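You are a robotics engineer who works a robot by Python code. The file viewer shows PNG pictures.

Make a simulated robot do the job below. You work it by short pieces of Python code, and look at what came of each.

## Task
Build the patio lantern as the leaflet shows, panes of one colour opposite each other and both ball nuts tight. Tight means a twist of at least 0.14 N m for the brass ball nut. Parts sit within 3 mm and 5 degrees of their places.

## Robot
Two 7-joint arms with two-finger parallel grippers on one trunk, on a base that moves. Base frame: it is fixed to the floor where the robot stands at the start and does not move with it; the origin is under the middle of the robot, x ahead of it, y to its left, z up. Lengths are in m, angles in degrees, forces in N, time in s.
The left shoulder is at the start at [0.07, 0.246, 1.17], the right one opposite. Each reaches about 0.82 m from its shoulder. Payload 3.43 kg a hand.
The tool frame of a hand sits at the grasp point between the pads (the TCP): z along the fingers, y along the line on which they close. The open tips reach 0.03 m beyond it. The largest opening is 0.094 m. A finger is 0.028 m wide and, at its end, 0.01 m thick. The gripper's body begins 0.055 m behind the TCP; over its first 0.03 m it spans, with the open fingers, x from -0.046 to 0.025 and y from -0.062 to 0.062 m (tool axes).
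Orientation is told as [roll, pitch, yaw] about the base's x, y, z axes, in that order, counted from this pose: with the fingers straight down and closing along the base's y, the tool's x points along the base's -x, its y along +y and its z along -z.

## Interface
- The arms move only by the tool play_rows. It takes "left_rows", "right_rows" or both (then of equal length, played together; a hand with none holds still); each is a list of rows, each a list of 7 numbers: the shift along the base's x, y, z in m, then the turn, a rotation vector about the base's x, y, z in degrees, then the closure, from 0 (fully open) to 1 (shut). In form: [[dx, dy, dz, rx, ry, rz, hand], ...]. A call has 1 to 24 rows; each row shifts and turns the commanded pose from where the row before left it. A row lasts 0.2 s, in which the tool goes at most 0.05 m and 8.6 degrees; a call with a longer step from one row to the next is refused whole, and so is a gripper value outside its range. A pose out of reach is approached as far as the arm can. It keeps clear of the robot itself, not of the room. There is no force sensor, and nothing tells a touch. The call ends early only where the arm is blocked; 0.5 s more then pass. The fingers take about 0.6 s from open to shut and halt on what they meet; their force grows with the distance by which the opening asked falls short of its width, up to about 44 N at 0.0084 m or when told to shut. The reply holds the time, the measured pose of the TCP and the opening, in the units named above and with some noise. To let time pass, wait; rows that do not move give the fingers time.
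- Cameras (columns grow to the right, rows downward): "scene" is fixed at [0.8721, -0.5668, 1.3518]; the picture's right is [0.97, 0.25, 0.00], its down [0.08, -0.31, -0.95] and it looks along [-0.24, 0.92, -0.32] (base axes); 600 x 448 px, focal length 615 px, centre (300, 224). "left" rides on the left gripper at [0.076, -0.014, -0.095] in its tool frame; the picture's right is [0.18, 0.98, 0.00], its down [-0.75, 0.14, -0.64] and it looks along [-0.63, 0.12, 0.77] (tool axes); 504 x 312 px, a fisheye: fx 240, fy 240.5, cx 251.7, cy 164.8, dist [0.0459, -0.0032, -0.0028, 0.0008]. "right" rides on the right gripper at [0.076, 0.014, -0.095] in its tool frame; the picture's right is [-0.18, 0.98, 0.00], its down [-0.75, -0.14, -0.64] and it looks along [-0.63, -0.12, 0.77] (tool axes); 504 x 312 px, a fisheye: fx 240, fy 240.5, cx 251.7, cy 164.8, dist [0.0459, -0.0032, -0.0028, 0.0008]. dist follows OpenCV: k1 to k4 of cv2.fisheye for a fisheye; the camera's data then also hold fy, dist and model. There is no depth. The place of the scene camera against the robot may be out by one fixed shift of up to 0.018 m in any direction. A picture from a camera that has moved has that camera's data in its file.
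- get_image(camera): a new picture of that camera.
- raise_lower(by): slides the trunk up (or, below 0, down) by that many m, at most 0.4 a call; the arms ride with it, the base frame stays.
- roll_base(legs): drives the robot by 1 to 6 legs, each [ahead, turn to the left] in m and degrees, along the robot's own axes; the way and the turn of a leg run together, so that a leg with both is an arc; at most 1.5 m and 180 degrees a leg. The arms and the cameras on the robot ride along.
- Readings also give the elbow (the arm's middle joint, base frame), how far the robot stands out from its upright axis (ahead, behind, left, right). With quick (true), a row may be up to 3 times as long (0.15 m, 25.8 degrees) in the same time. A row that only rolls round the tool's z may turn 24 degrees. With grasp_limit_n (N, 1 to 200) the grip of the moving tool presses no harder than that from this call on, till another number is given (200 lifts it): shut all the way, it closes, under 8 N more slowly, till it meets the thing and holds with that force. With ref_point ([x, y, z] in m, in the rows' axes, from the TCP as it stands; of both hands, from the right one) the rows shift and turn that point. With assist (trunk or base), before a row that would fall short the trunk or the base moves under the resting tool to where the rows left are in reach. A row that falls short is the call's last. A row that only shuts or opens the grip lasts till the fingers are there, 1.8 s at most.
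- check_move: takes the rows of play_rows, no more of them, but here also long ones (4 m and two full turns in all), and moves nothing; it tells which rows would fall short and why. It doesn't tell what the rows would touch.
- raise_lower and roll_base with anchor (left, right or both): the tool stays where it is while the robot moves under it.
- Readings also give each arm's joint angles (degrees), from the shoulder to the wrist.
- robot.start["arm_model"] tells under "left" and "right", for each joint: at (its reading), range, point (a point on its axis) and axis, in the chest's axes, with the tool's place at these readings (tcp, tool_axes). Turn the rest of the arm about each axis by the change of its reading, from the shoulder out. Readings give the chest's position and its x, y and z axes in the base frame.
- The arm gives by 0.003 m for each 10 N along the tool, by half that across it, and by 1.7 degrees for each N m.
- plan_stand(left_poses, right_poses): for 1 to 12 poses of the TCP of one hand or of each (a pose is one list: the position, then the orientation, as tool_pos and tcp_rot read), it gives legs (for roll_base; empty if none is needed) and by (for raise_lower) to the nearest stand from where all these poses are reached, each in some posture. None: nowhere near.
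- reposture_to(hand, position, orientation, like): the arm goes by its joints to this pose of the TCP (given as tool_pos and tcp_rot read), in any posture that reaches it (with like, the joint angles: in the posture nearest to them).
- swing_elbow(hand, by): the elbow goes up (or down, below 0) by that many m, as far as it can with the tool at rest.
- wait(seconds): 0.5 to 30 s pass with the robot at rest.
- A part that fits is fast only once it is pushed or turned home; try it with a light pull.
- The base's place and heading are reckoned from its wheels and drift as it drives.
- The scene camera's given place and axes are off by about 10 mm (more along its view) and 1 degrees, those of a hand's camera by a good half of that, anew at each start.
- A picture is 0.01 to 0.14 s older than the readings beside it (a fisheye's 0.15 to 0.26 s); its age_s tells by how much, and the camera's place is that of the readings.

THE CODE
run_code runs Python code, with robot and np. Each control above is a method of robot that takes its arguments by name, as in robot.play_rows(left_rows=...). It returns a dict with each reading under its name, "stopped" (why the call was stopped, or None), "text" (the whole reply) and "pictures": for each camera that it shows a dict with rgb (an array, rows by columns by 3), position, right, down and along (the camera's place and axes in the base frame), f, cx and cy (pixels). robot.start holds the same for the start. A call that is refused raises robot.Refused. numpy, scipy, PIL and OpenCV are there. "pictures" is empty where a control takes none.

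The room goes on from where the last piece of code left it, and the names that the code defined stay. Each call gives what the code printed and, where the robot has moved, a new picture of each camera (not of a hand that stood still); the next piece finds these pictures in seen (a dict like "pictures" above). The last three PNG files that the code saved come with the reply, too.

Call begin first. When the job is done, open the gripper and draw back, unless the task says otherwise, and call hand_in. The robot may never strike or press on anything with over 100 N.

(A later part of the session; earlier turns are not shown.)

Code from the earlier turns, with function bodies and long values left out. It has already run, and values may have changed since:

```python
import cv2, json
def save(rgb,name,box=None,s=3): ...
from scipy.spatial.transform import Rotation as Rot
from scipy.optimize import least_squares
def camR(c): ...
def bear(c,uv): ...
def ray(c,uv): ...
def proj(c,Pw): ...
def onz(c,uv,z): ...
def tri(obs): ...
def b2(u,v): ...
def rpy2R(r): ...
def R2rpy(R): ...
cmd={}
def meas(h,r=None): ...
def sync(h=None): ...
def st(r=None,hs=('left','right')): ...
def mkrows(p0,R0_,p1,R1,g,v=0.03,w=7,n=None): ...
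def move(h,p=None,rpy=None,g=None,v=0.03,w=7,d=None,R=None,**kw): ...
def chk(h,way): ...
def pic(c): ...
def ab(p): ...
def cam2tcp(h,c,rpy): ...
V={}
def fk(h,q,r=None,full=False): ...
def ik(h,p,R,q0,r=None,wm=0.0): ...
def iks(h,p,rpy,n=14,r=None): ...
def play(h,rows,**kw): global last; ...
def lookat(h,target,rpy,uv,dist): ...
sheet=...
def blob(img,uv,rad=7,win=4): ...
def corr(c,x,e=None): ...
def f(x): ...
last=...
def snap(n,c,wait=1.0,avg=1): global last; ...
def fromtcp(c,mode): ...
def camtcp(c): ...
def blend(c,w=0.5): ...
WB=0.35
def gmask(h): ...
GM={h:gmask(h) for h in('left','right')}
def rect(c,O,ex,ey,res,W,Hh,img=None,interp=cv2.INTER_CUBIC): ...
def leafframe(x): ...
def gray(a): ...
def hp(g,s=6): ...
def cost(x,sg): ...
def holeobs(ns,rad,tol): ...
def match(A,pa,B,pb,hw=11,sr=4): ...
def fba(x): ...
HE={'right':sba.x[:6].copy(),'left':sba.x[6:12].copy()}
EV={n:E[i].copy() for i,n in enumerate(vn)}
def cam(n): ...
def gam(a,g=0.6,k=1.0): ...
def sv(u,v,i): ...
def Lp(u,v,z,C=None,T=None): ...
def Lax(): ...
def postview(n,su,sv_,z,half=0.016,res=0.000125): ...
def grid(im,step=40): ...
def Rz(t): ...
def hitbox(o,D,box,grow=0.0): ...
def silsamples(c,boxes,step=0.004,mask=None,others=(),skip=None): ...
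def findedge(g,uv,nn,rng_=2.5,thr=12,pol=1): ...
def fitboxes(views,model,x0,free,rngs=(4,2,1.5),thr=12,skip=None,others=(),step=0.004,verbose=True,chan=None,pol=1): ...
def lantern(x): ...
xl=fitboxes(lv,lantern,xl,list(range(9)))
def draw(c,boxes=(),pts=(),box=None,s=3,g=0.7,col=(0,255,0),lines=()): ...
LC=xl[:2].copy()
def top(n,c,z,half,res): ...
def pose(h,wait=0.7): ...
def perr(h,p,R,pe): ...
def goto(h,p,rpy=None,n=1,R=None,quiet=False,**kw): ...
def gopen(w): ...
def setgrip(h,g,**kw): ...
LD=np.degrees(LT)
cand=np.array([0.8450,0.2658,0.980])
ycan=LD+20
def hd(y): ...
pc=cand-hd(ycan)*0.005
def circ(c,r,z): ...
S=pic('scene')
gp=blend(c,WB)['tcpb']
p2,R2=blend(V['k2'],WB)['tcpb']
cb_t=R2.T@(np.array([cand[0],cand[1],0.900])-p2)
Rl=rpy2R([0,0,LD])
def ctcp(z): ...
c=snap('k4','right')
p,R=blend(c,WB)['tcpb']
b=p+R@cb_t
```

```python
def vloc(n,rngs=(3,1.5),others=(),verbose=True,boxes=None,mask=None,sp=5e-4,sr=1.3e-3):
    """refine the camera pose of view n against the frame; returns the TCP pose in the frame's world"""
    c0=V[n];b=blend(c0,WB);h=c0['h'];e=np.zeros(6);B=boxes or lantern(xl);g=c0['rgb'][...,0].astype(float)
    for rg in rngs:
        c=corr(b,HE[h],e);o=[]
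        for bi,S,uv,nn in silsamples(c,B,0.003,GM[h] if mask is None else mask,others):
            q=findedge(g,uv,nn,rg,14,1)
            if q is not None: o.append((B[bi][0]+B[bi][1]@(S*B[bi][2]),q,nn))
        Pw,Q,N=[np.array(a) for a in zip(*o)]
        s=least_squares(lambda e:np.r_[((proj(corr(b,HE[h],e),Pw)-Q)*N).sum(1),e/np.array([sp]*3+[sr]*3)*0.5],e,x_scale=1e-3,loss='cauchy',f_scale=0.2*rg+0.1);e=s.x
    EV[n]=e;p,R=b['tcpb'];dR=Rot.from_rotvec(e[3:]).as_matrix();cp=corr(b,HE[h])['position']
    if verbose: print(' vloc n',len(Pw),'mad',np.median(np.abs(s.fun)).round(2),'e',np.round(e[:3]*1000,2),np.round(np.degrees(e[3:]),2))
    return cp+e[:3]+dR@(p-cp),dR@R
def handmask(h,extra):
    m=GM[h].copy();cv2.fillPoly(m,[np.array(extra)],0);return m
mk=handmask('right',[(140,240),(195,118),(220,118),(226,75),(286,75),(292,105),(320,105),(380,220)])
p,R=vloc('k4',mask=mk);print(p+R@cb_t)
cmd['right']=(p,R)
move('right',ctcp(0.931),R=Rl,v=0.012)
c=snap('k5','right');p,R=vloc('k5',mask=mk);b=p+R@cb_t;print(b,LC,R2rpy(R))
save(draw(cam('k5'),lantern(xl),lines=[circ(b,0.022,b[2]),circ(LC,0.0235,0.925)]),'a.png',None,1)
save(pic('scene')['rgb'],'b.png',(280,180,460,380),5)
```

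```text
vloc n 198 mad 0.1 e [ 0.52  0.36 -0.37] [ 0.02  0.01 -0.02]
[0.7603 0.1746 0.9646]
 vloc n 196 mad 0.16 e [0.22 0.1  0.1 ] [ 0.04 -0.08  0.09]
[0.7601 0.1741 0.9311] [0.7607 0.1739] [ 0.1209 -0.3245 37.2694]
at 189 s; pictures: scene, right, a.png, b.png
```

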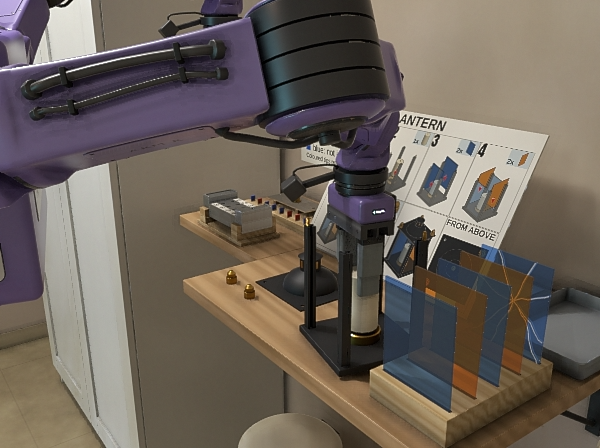

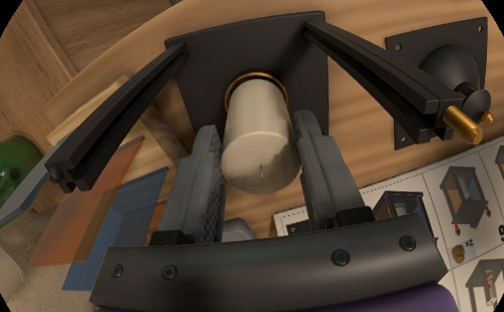

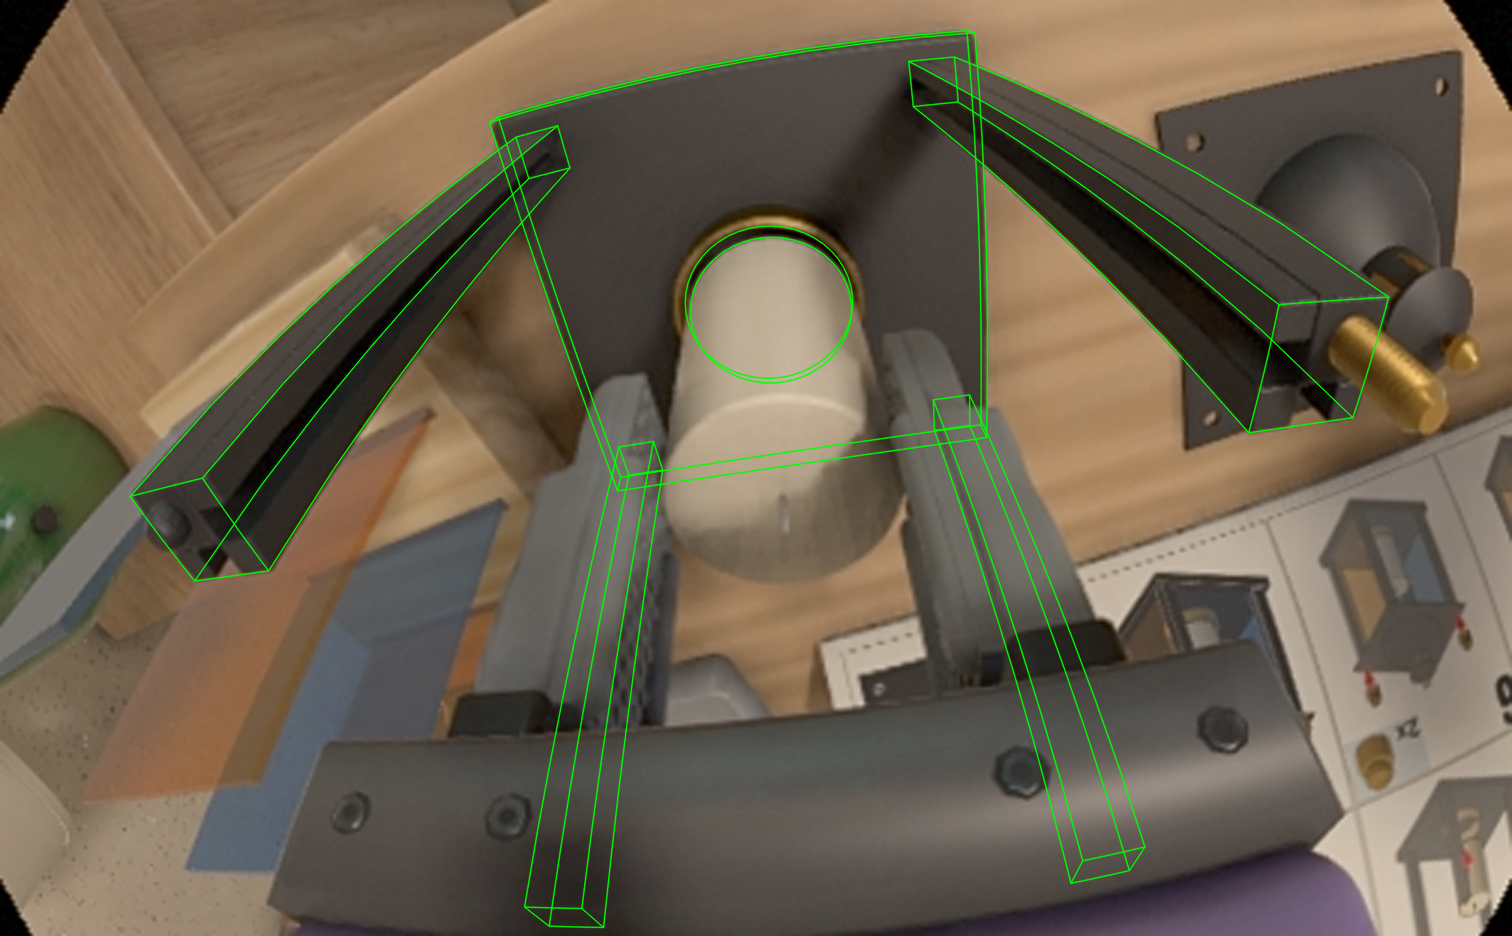

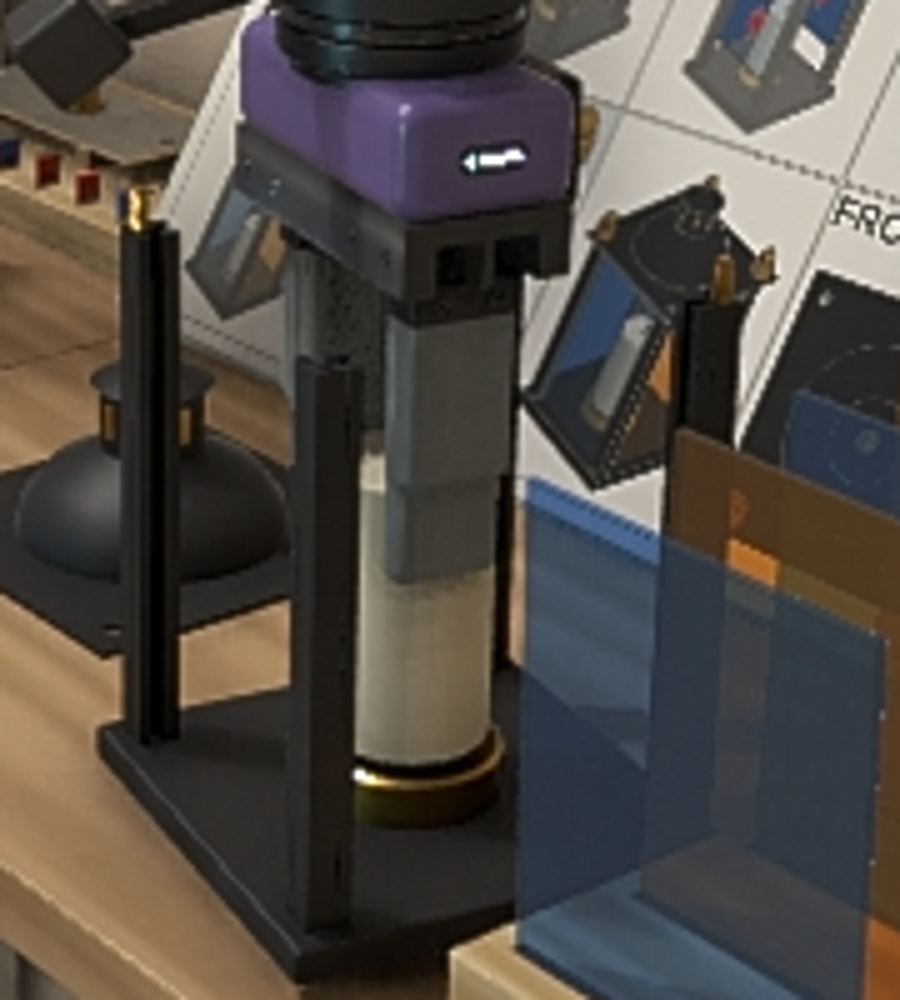

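```python
move('right',d=[0.0005,-0.0002,0])
move('right',d=[0,0,-0.012],v=0.004)
c=snap('k6','right',0.6);p,R=vloc('k6',mask=mk);print(p+R@cb_t)
move('right',d=[0,0,-0.0068],v=0.002)
c=snap('k7','right');p,R=vloc('k7',mask=mk);b=p+R@cb_t;print(b,LC,R2rpy(R))
save(draw(cam('k7'),lantern(xl),lines=[circ(b,0.022,b[2]),circ(b,0.022,b[2]+0.08),circ(LC,0.0235,0.925)]),'a.png',None,1)
save(pic('scene')['rgb'],'b.png',(280,180,460,380),5)
```

```text
vloc n 196 mad 0.15 e [-0.28 -0.64 -0.04] [ 0.02 -0.11 -0.01]
[0.7614 0.1739 0.9189]
 vloc n 186 mad 0.17 e [-0.29  0.72  0.54] [-0.05 -0.11  0.04]
[0.7613 0.1743 0.9141] [0.7607 0.1739] [ 0.2327 -0.3568 37.225 ]
at 194 s; pictures: scene, right, a.png, b.png
```

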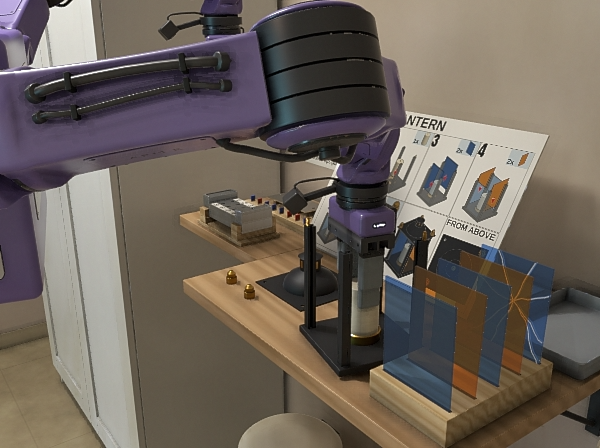

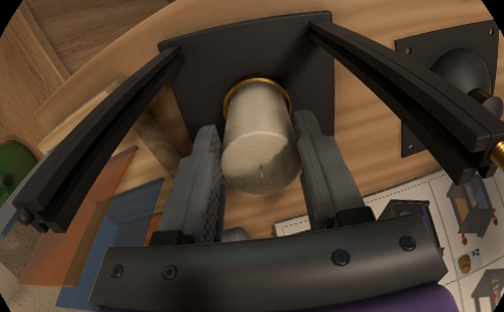

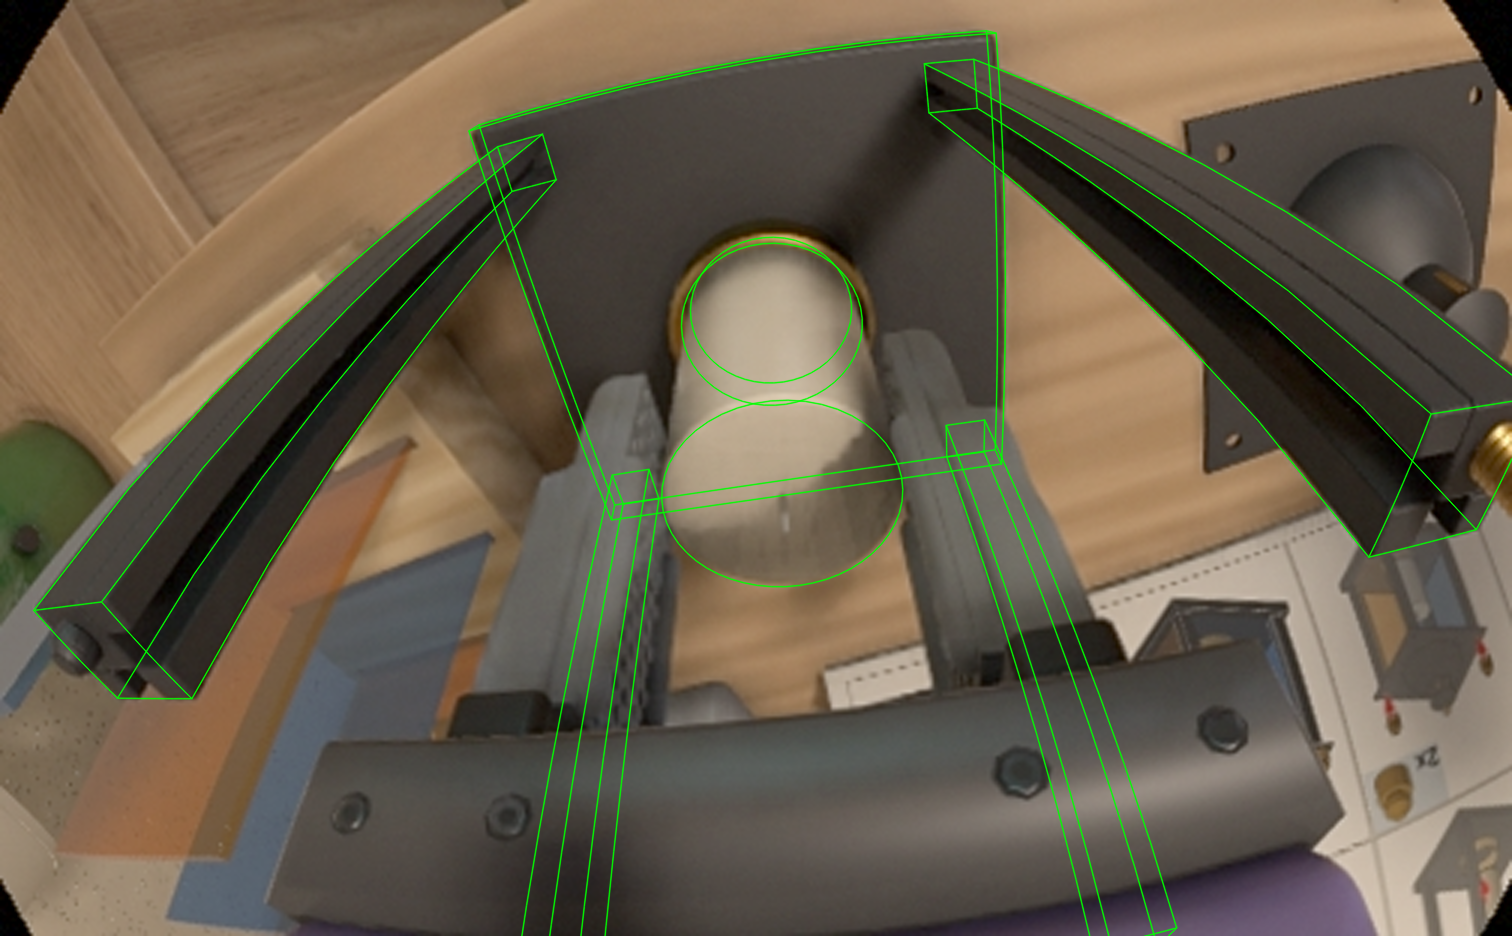

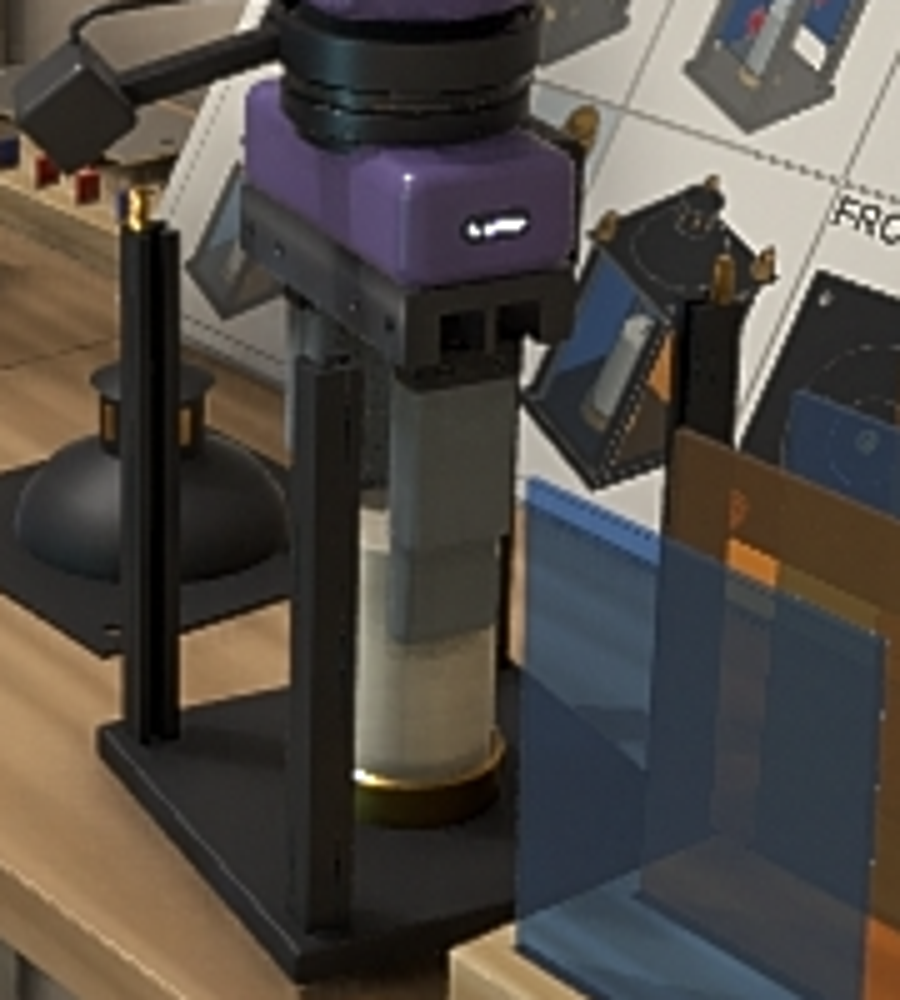

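```python
move('right',d=[0,0,0.001])
print(setgrip('right',gopen(0.062)))
move('right',d=[0,0,0.03],v=0.01);move('right',d=[0,0,0.13],v=0.025)
c=snap('k8','right',avg=2)
y=fitboxes(['k8'],lantern,xl,[0,1,2],rngs=(3,1.5));print((y-xl)[:2]*1000,np.degrees(y[2]-xl[2]))
way3=[([0.80,0.04,1.16],[0,0,55]),([0.86,0.08,1.15],[0,10,55]),([0.87,0.10,1.15],[0,10,-30]),([0.88,0.08,1.15],[0,10,100]),([0.90,0.07,1.15],[0,10,148])]
r=chk('right',way3)
if 'every row' in r['text']:
    for i,(p,rpy) in enumerate(way3):
        move('right',p,rpy,g=0);c=snap('p%d'%i,'right',avg=2);print(last['right_joint angles'],last['right_elbow'])
    sheet(['k8']+['p%d'%i for i in range(len(way3))],'a.png',2,1.6)
```

```text
0.0623
n 256 mad 0.098
[ 0.5802 -0.3865] 0.049475367133807055
every row is in reach
[121.7, 52.3, 70.7, 108.2, -34.9, -109.5, 67.6] [0.7543, -0.294, 1.337]
[115.8, 36.2, 68.0, 80.9, -24.6, -119.4, 60.6] [0.7631, -0.211, 1.3397]
[125.1, 35.4, 53.2, 80.8, -20.9, -96.0, 126.2] [0.7515, -0.219, 1.3726]
[108.7, 37.2, 78.5, 80.7, -33.9, -127.0, 22.0] [0.7765, -0.2098, 1.3141]
[97.5, 42.7, 95.0, 86.2, -46.8, -131.0, -23.3] [0.7796, -0.2322, 1.2733]
at 215 s; pictures: scene, right, a.png
```

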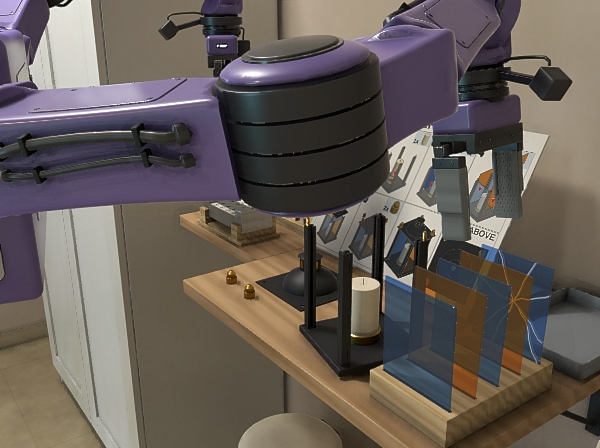

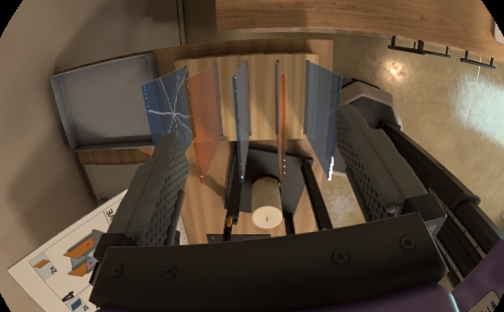

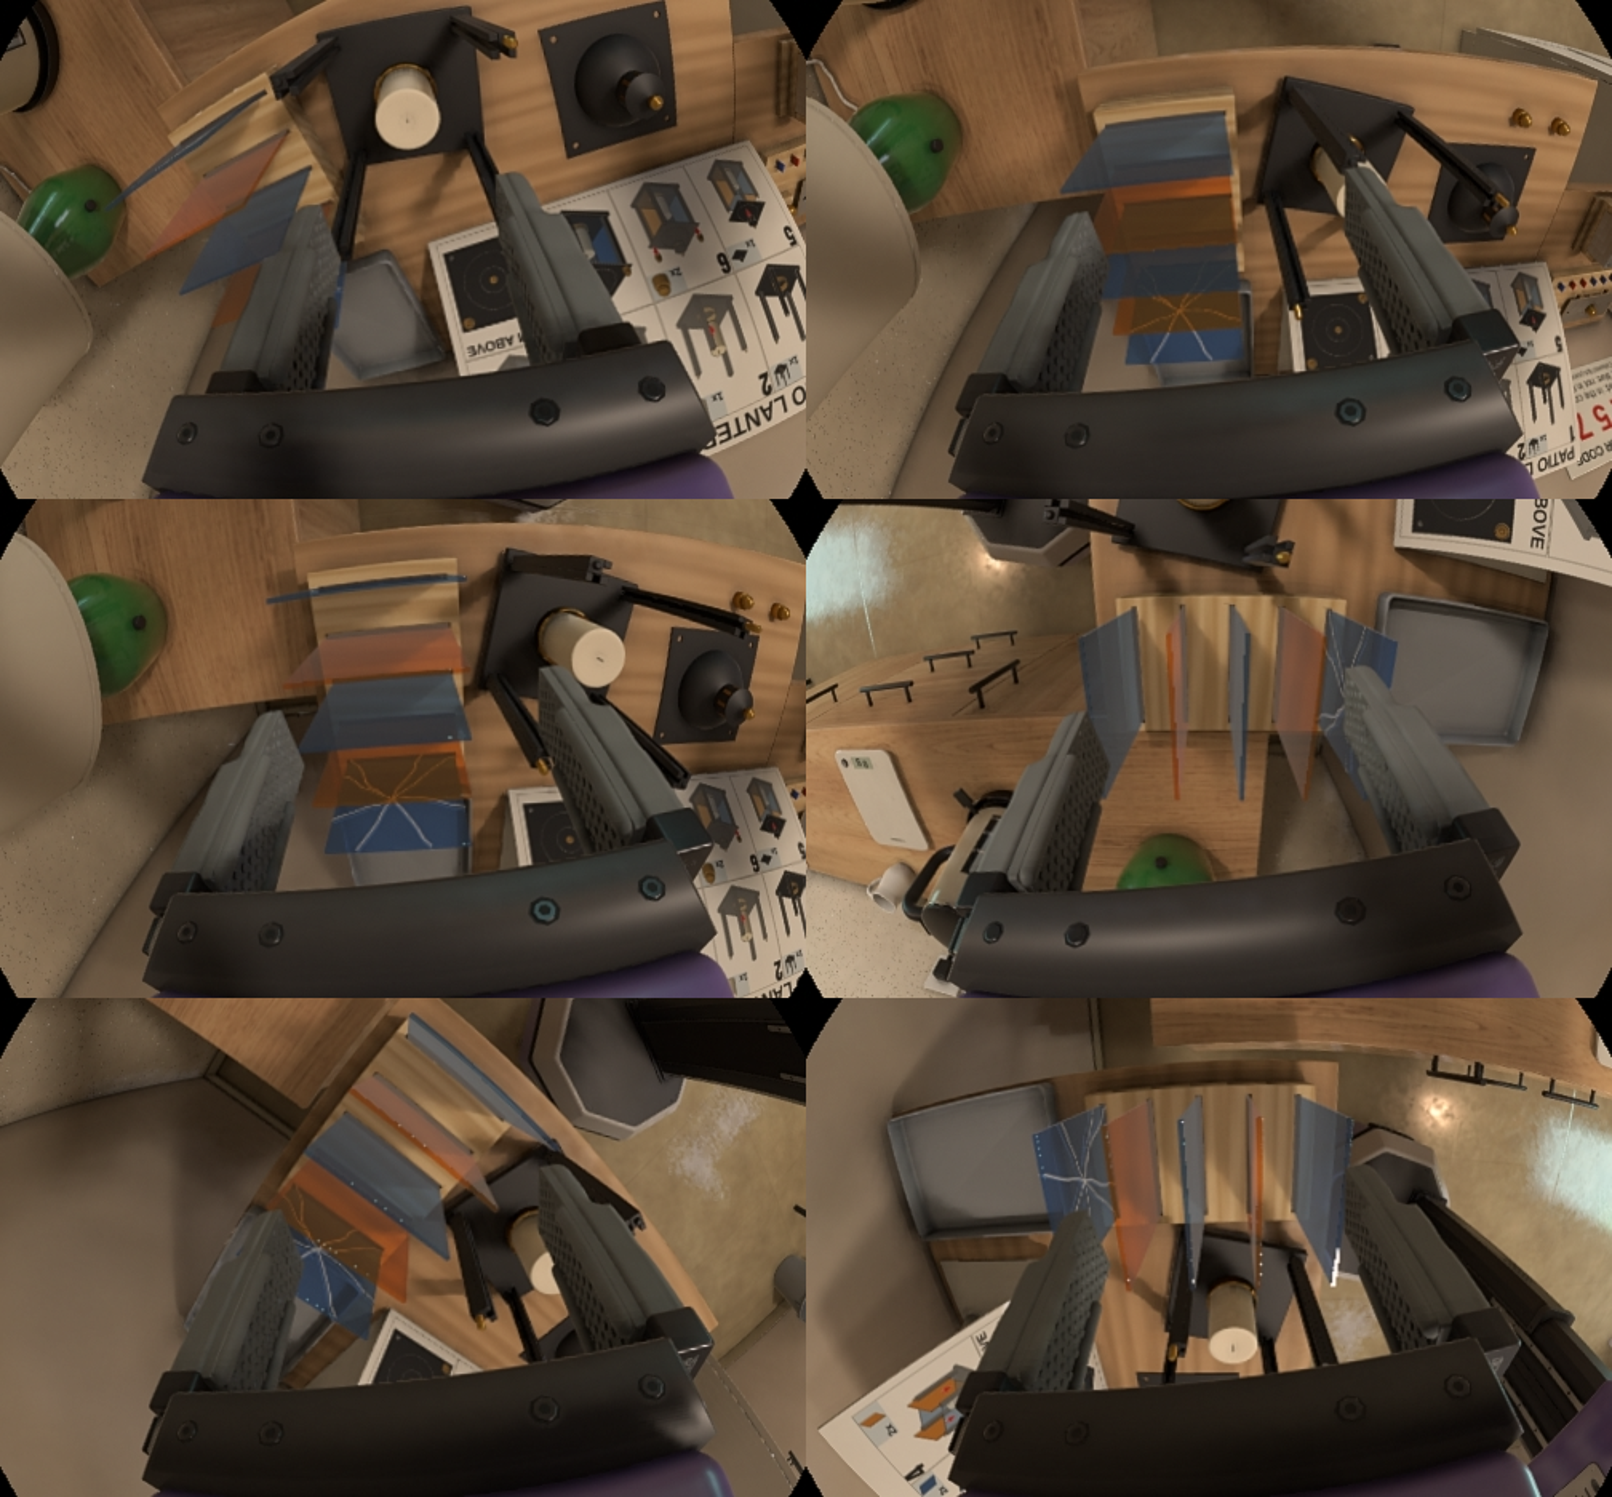

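```python
def sv2(u,v): return ((u%806.4+0.5)/1.6-0.5,(v%499.2+0.5)/1.6-0.5)
Lc=tri([(cam('p1'),sv2(471,740)),(cam('p2'),sv2(1248,635)),(cam('p3'),sv2(449,1259)),(cam('p4'),sv2(1193,1289))]);print(Lc)
Rc=tri([(cam('p1'),sv2(300,753)),(cam('p2'),sv2(1242,800)),(cam('p4'),sv2(1183,1120))]);print(Rc)
print(np.linalg.norm(Lc[0]-Rc[0]),np.degrees(np.arctan2(*(Rc[0]-Lc[0])[[1,0]])))
L1=tri([(cam('p1'),sv2(466,578)),(cam('p2'),sv2(1080,640)),(cam('p4'),sv2(1335,1287))]);print(L1,np.linalg.norm(L1[0]-Lc[0])/2)
print(tri([(cam('p1'),sv2(456,560)),(cam('p2'),sv2(1117,598)),(cam('p0'),sv2(1232,94))]))
```

```text
(array([0.8598, 0.1259, 1.0588]), [array([-0.2, -2.2]), array([-0.3,  0.3]), array([-1.4,  0.6]), array([-0.7,  1.2])])
(array([0.9365, 0.0617, 1.0589]), [array([-1. , -2.2]), array([-0.2,  0.6]), array([-2.6,  1.7])])
0.09999624103840685 -39.92167419173613
(array([0.8042, 0.0593, 1.0602]), [array([-0.4, -0.9]), array([-0.6,  0.3]), array([-1.3,  0.3])]) 0.043391615016051224
(array([0.7904, 0.0576, 0.9322]), [array([-0.3, -1.5]), array([0.9, 0.4]), array([0.8, 0.6])])
at 215 s; pictures: none, as the robot has not moved
```

```python
PH=0.152
def pane(x,H_=None):
    cx,cy,zt,th,lean,hw,roll,ht=x[:8];H_=H_ or PH
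    R=Rz(th)@Rot.from_rotvec([lean,0,0]).as_matrix()@Rot.from_rotvec([0,roll,0]).as_matrix()
    return [(np.array([cx,cy,zt])-R[:,2]*H_/2,R,np.array([hw,ht,H_/2]))]
mid=(Lc[0]+Rc[0])/2;th=np.radians(-40);nv=np.array([-np.sin(th),np.cos(th),0])
pv=['p0','p1','p2','p3','p4','d0','d2','d4','c12','k0']
XP=[]
skipb=lambda bi,S:S[:,2]<-0.55
for k in range(5):
    x0=np.r_[mid+nv*0.044*(k-2),th,0,0.051,0,0.0015]
    ch=(lambda a:a[...,0].astype(float)-a[...,2]) if k%2==0 else (lambda a:(a[...,1].astype(float)*2-a[...,0]*1.0))
    x=fitboxes(pv,pane,x0,[0,1,2,3,4,5,6],rngs=(4,2.5,1.5),thr=5,skip=skipb,others=lantern(xl)[1:],chan=ch,pol=1 )
    XP.append(x);print(k,x[:3],np.degrees(x[[3,4,6]]),x[5]*2)
B=[pane(x)[0] for x in XP]
save(np.hstack([draw(cam('p1'),B,box=(150,20,320,240),s=4),draw(cam('p2'),B,box=(160,40,380,260),s=4)]),'a.png',None,1)
save(np.hstack([draw(cam('p3'),B,box=(160,0,360,220),s=4),draw(cam('p4'),B,box=(130,30,350,250),s=4)]),'b.png',None,1)
```

```text
n 538 mad 0.173
0 [0.842  0.0275 1.059 ] [-39.9579   1.126   -0.2917] 0.10072021915721588
n 450 mad 0.241
1 [0.8728 0.063  1.0587] [-39.9644  -1.495    0.1344] 0.10172349897390548
n 682 mad 0.169
2 [0.8978 0.094  1.059 ] [-40.0506  -1.2463  -0.2758] 0.10089276908625404
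n 493 mad 0.316
3 [0.9237 0.1243 1.0589] [-39.8401  -0.9417   0.5342] 0.10050794747245571
n 539 mad 0.172
4 [0.9491 0.155  1.059 ] [-39.8535  -1.0401  -0.1944] 0.10123222810753722
at 215 s; pictures: a.png, b.png
```

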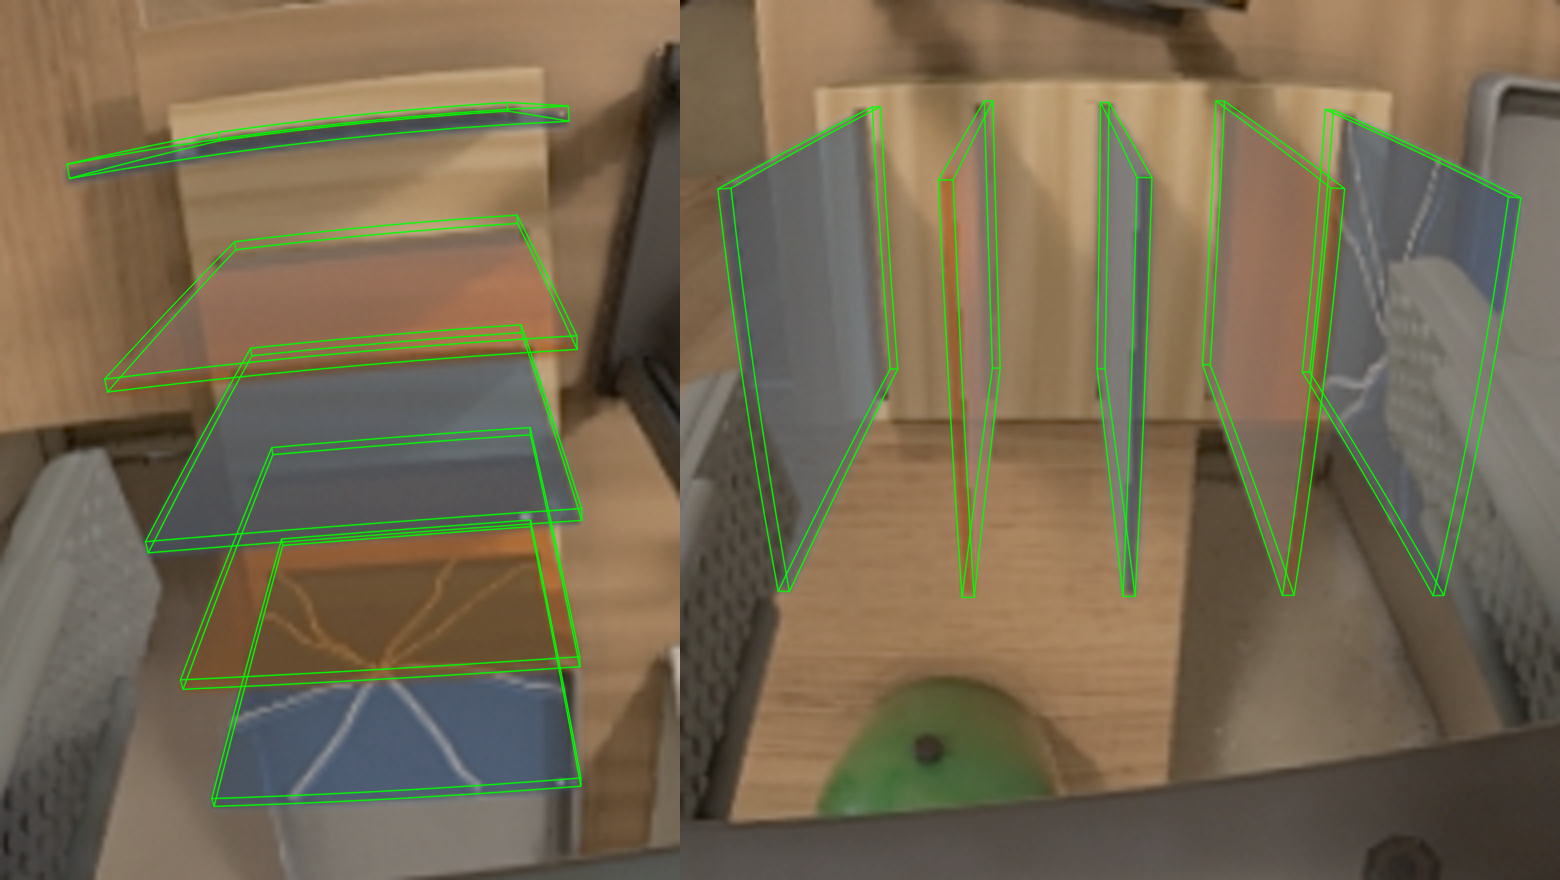

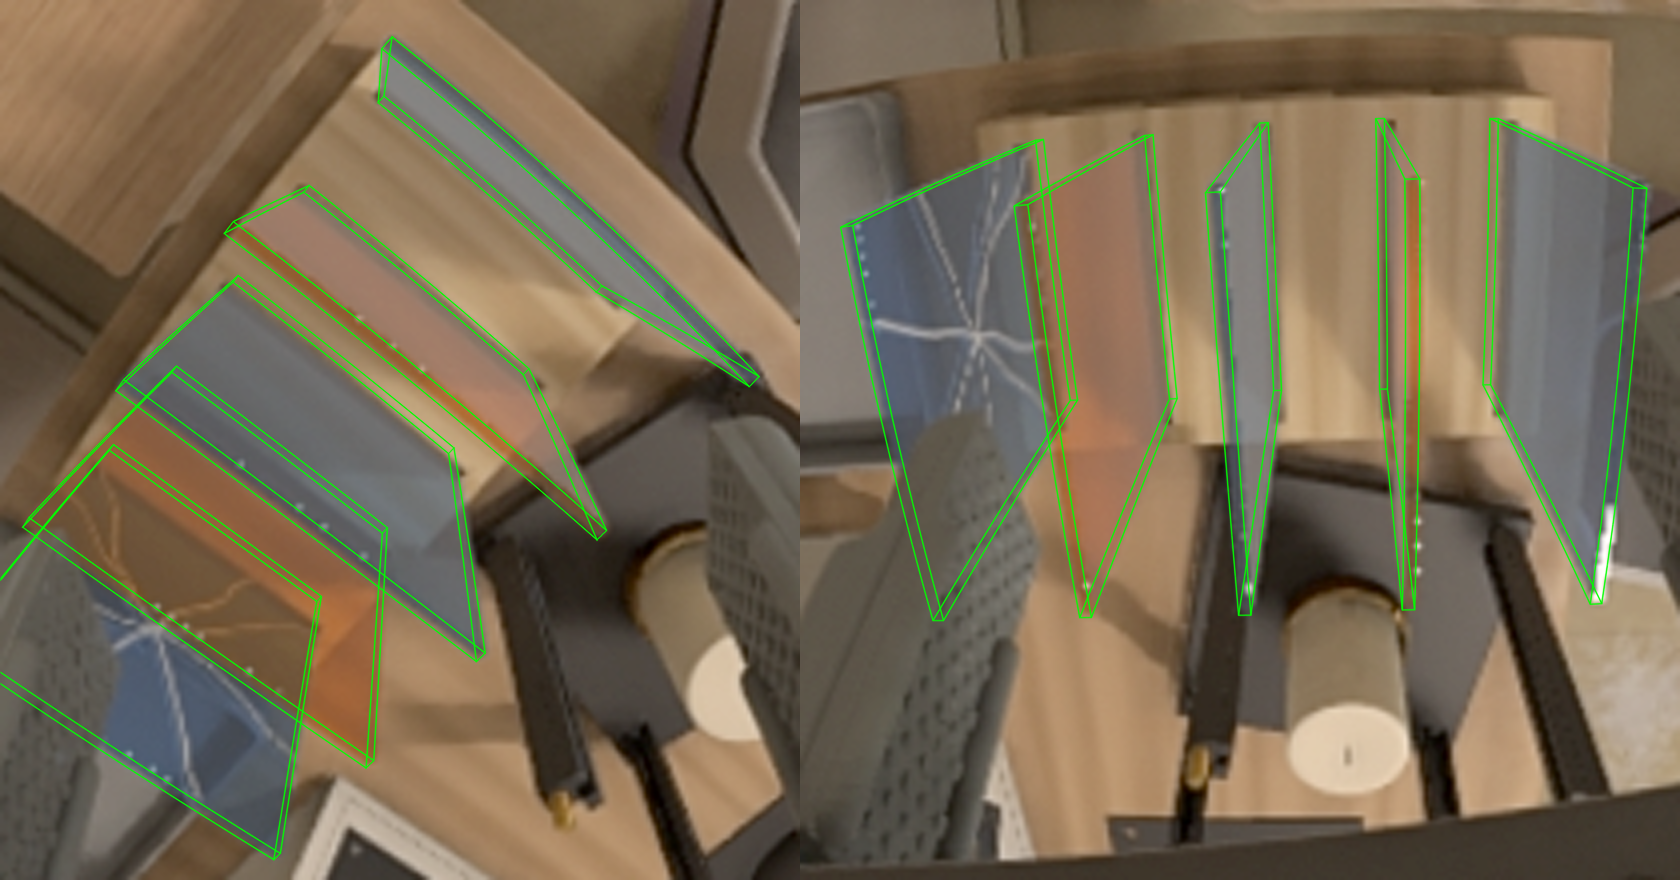

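```python
def slotpt(x):
    c,R,hs=pane(x)[0];top=np.array(x[:3]);p=top-R[:,2]*(top[2]-0.92)
    al=np.array([np.cos(x[3]),np.sin(x[3]),0]);nn=np.array([-al[1],al[0],0])
    q=top+nn*((p-top)@nn)+al*0.3*((p-top)@al);return q
for x in XP: q=slotpt(x);print(q,q@nv,q@np.array([np.cos(th),np.sin(th),0]))
YR=140.05
def overpane(k):
    q=slotpt(XP[k])
    move('right',[q[0],q[1],max(1.13,cmd['right'][0][2])],[0,0,YR],g=gopen(0.024))
    goto('right',[q[0],q[1],1.10],[0,0,YR],v=0.02)
    c=snap('o%d'%k,'right');st(hs=['right'])
    p,R=blend(c,WB)['tcpb'];print('off',R.T@(q-p),R2rpy(R))
    save(draw(cam('o%d'%k),[pane(x)[0] for x in XP[k:k+2]],box=(140,0,380,260),s=4),'a.png',None,1)
overpane(0)
```

```text
[0.8439 0.0294 1.059 ] 0.5649991518050219 0.6275342701413684
[0.8704 0.0603 1.0587] 0.6056487097486468 0.6279650398618736
[0.896  0.0916 1.059 ] 0.6460975014259679 0.6274937374121795
[0.922  0.1228 1.0589] 0.6866610352844326 0.627363887958726
[0.9476 0.153  1.059 ] 0.7263102664694991 0.627531798623116
 err [ 0.11 -1.46  0.68] [-0.13  0.2   0.06]
right [0.8443, 0.0298, 1.0998] [0.3, 0.0, 140.2] open 0.0241 J [92.6, 55.9, 94.2, 103.5, -47.0, -118.3, -17.6] elb [0.7709, -0.2965, 1.2546]
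t 220.6 stopped None base [0.2952, -0.0549, 34.9] chest [0.2934, -0.0561, 1.2437]
off [-0.001   0.0002  0.0412] [  0.2625  -0.0366 140.2106]
at 221 s; pictures: scene, right, a.png
```

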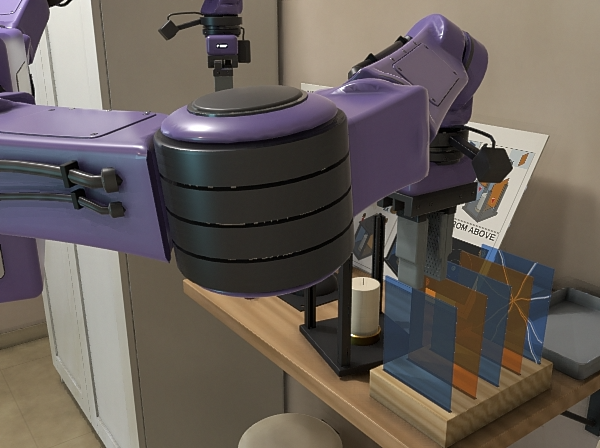

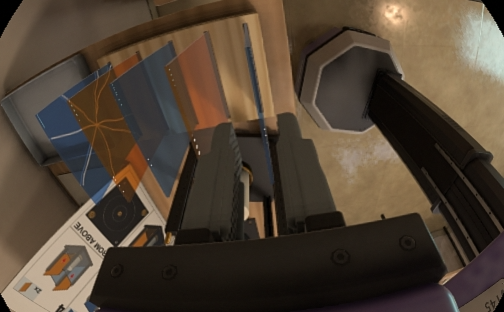

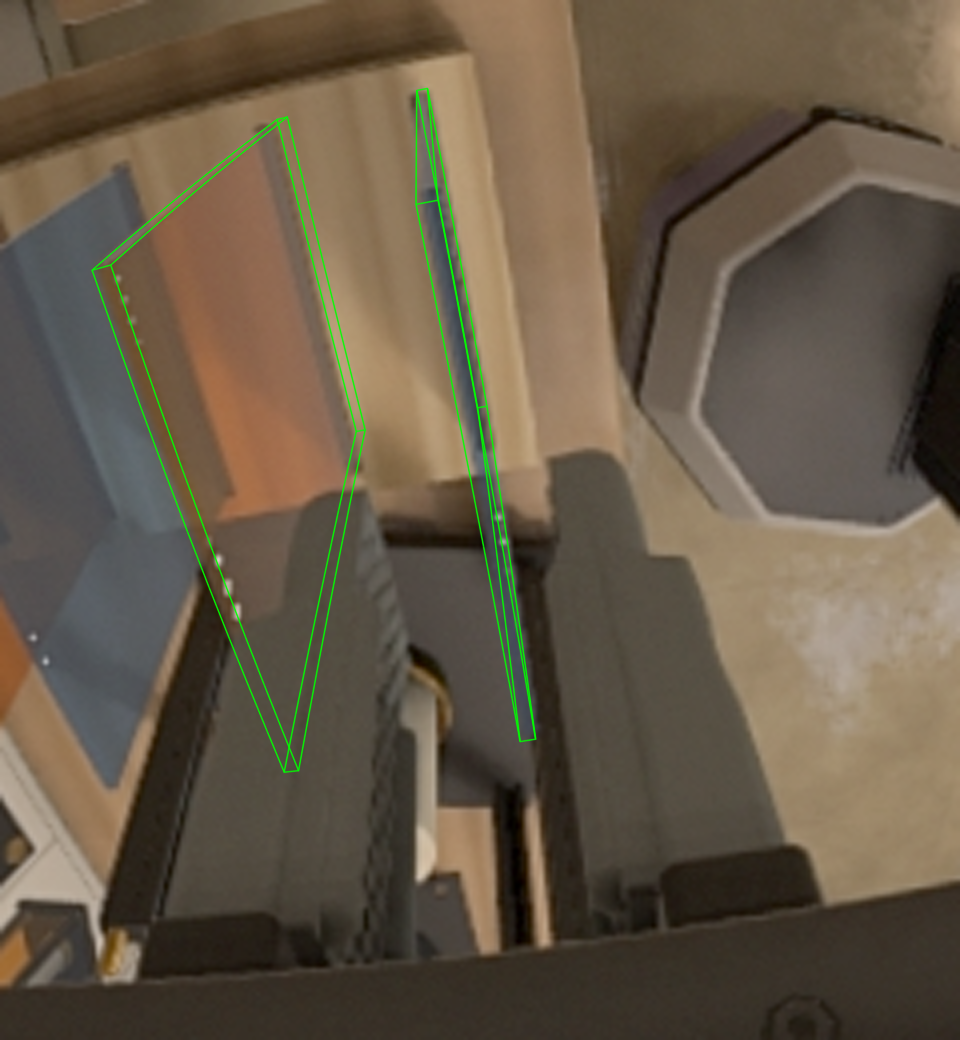

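```python
def pickpane(k):
    q=slotpt(XP[k])
    goto('right',[q[0],q[1],1.0635],[0,0,YR],v=0.012)
    play('right',[[0,0,0,0,0,0,gopen(w)] for w in (0.018,0.013,0.009,0.006)])
    print('open',setgrip('right',1.0,grasp_limit_n=20))
    c=snap('g%d'%k,'right');print(blend(c,WB)['tcpb'][0]-q,last['right_opening'])
    move('right',d=[0,0,0.012],v=0.004);move('right',d=[0,0,0.03],v=0.01)
    c=snap('h%d'%k,'right',0.6);st(hs=['right'])
pickpane(0)
PT=np.array([0,0,0.0045,0,0,0.0505,0,0.0015])
def heldpane(pR,pt):
    p,R=pR;dx,dy,dz,yaw,lean,hw,roll,ht=pt
    Q=R@Rot.from_rotvec([lean,roll,yaw]).as_matrix()
    return [(p+R@np.array([dx,dy,dz])+Q[:,2]*PH/2,Q,np.array([hw,ht,PH/2]))]
save(np.hstack([draw(cam(n),heldpane(blend(V[n],WB)['tcpb'],PT),box=(170,0,350,250),s=4) for n in('g0','h0')]),'a.png',None,1)
```

```text
err [-0.38 -0.57  0.25] [-0.17  0.22  0.18]
open 0.0026
[ 0.0004 -0.001   0.004 ] 0.0026
right [0.8435, 0.03, 1.1063] [-0.3, -0.1, 139.9] open 0.0026 J [95.1, 56.1, 93.1, 103.6, -45.6, -118.4, -17.1] elb [0.7731, -0.295, 1.2577]
t 229.2 stopped None base [0.2952, -0.0549, 34.9] chest [0.294, -0.057, 1.2378]
at 229 s; pictures: scene, right, a.png
```

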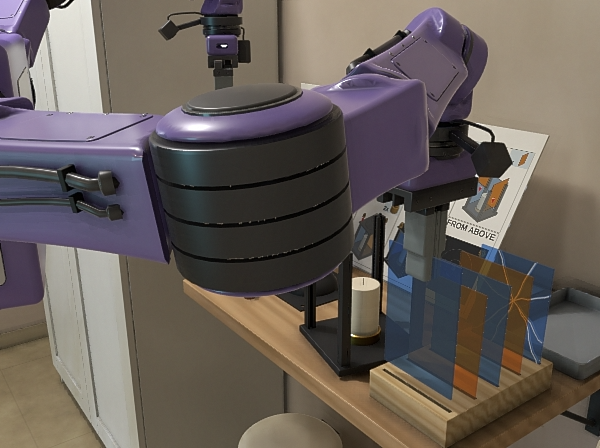

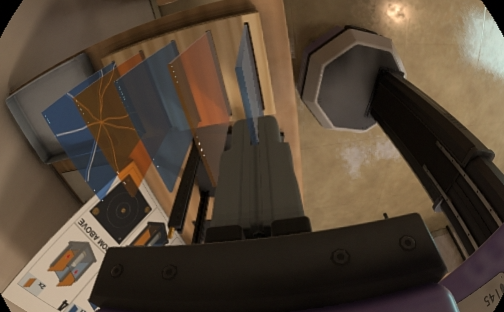

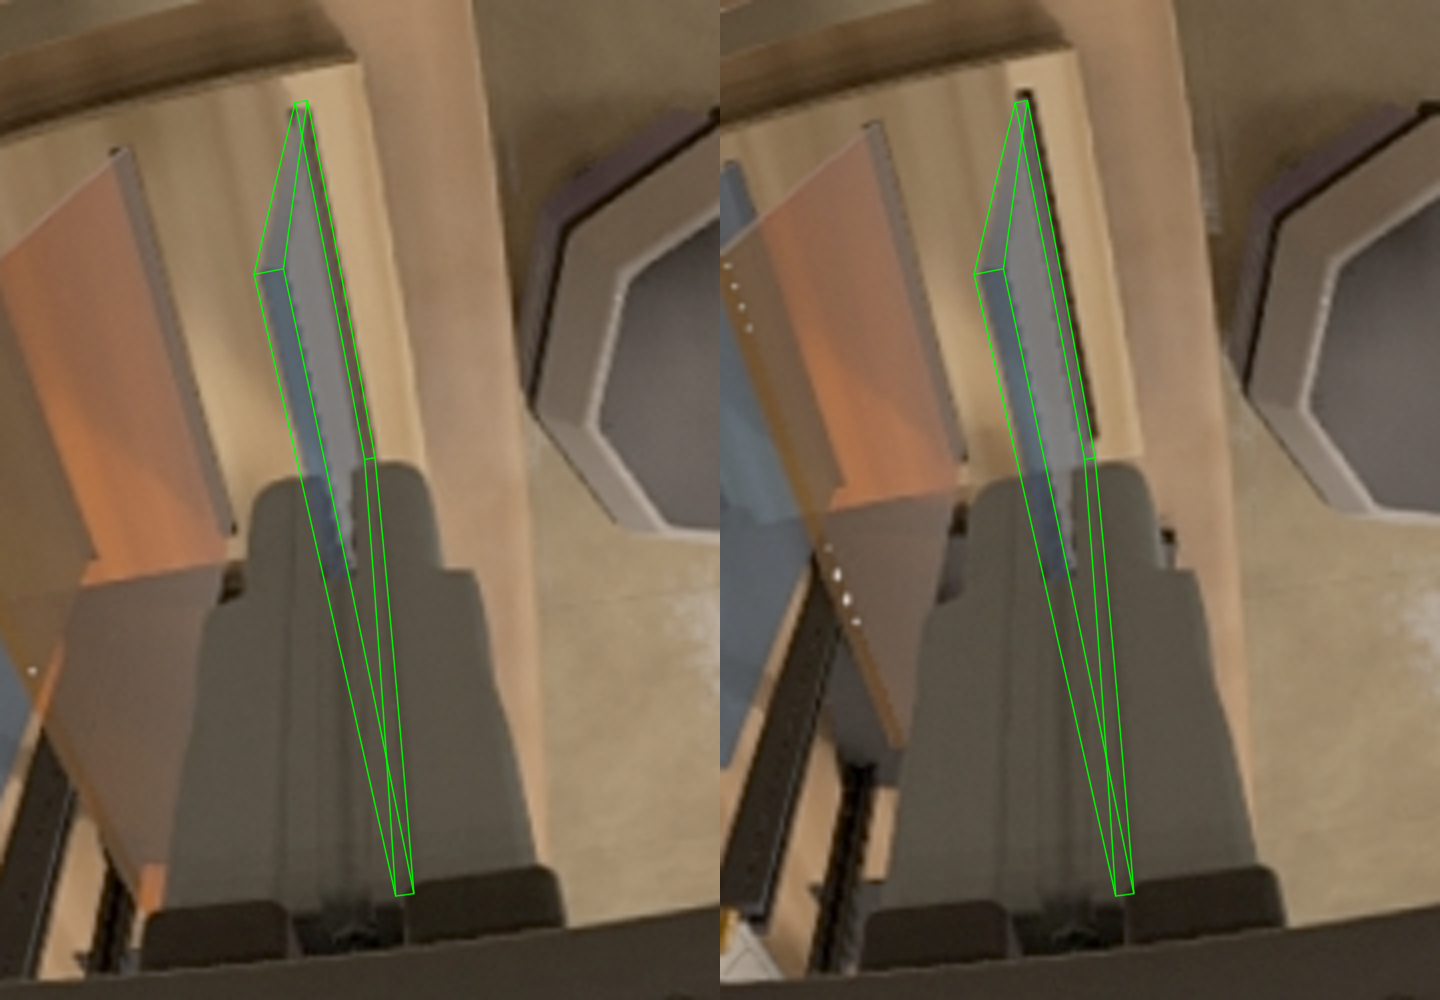

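```python
GR=0.05395
move('right',d=[0,0,0.15],v=0.03)
YB=LD+90
goto('right',Lp(GR,0,1.252),[0,0,YB],v=0.025);st(hs=['right'])
rpL=[0,-22,LD-90+5]
pL=cam2tcp('left',Lp(0.02,0.235,1.19),rpL);print(pL)
rpL2=[0,-25,LD-35]
pL2=cam2tcp('left',Lp(-0.20,0.14,1.20),rpL2);print(pL2)
r=chk('left',[(pL2,rpL2),(pL,rpL)])
```

```text
err [ 1.12 -0.76  0.49] [ 0.11 -0.02 -0.05]
right [0.8041, 0.207, 1.2514] [0.0, -0.1, 126.8] open 0.0024 J [113.0, 15.7, 88.6, 62.1, -24.3, -131.7, 4.6] elb [0.7373, -0.1093, 1.3511]
t 234.3 stopped None base [0.2952, -0.0549, 34.9] chest [0.2932, -0.0574, 1.2385]
[0.717  0.3043 1.1304]
[0.6252 0.1835 1.146 ]
every row is in reach
at 234 s; pictures: scene, right
```

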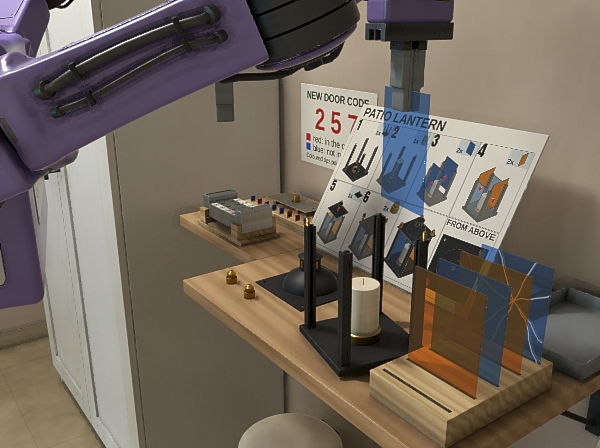

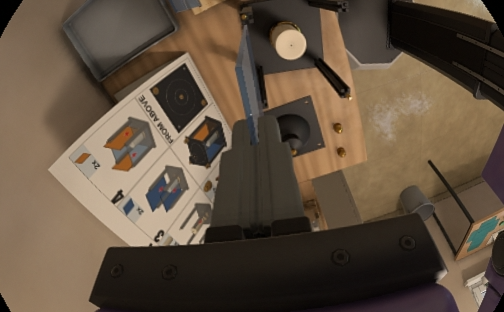

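```python
move('left',pL2,rpL2,g=0)
snap('A1','left',avg=2);snap('A1r','right',0,avg=2)
move('left',pL2+[0,0.06,0.01],rpL2)
move('left',pL,rpL)
snap('A2','left',avg=2);snap('A2r','right',0,avg=2);st()
for n in('A1','A2'): vloc(n)
pr=blend(V['A2r'],WB)['tcpb'];print(pr[0],blend(V['A1r'],WB)['tcpb'][0])
save(draw(cam('A1'),lantern(xl)+heldpane(pr,PT)),'a.png',None,1)
save(draw(cam('A2'),lantern(xl)+heldpane(pr,PT)),'b.png',None,1)
```

```text
left [0.7166, 0.3044, 1.1304] [-0.1, -22.3, -47.7] open 0.0941 J [112.4, 31.1, 71.2, 87.0, -36.2, -77.7, -12.0] elb [0.3439, 0.428, 1.3283]
right [0.8038, 0.2073, 1.251] [0.0, -0.1, 126.8] open 0.0024 J [113.0, 15.6, 88.6, 62.1, -24.3, -131.7, 4.6] elb [0.7362, -0.1085, 1.3484]
t 242.3 stopped None base [0.2952, -0.0549, 34.9] chest [0.2937, -0.0566, 1.2378]
 vloc n 318 mad 0.08 e [-0.22  0.19  0.82] [ 0.06 -0.01  0.22]
 vloc n 227 mad 0.09 e [-0.24  0.83  1.45] [ 0.   -0.01  0.  ]
[0.8045 0.2076 1.2516] [0.8044 0.2075 1.2517]
at 242 s; pictures: scene, left, a.png, b.png
```

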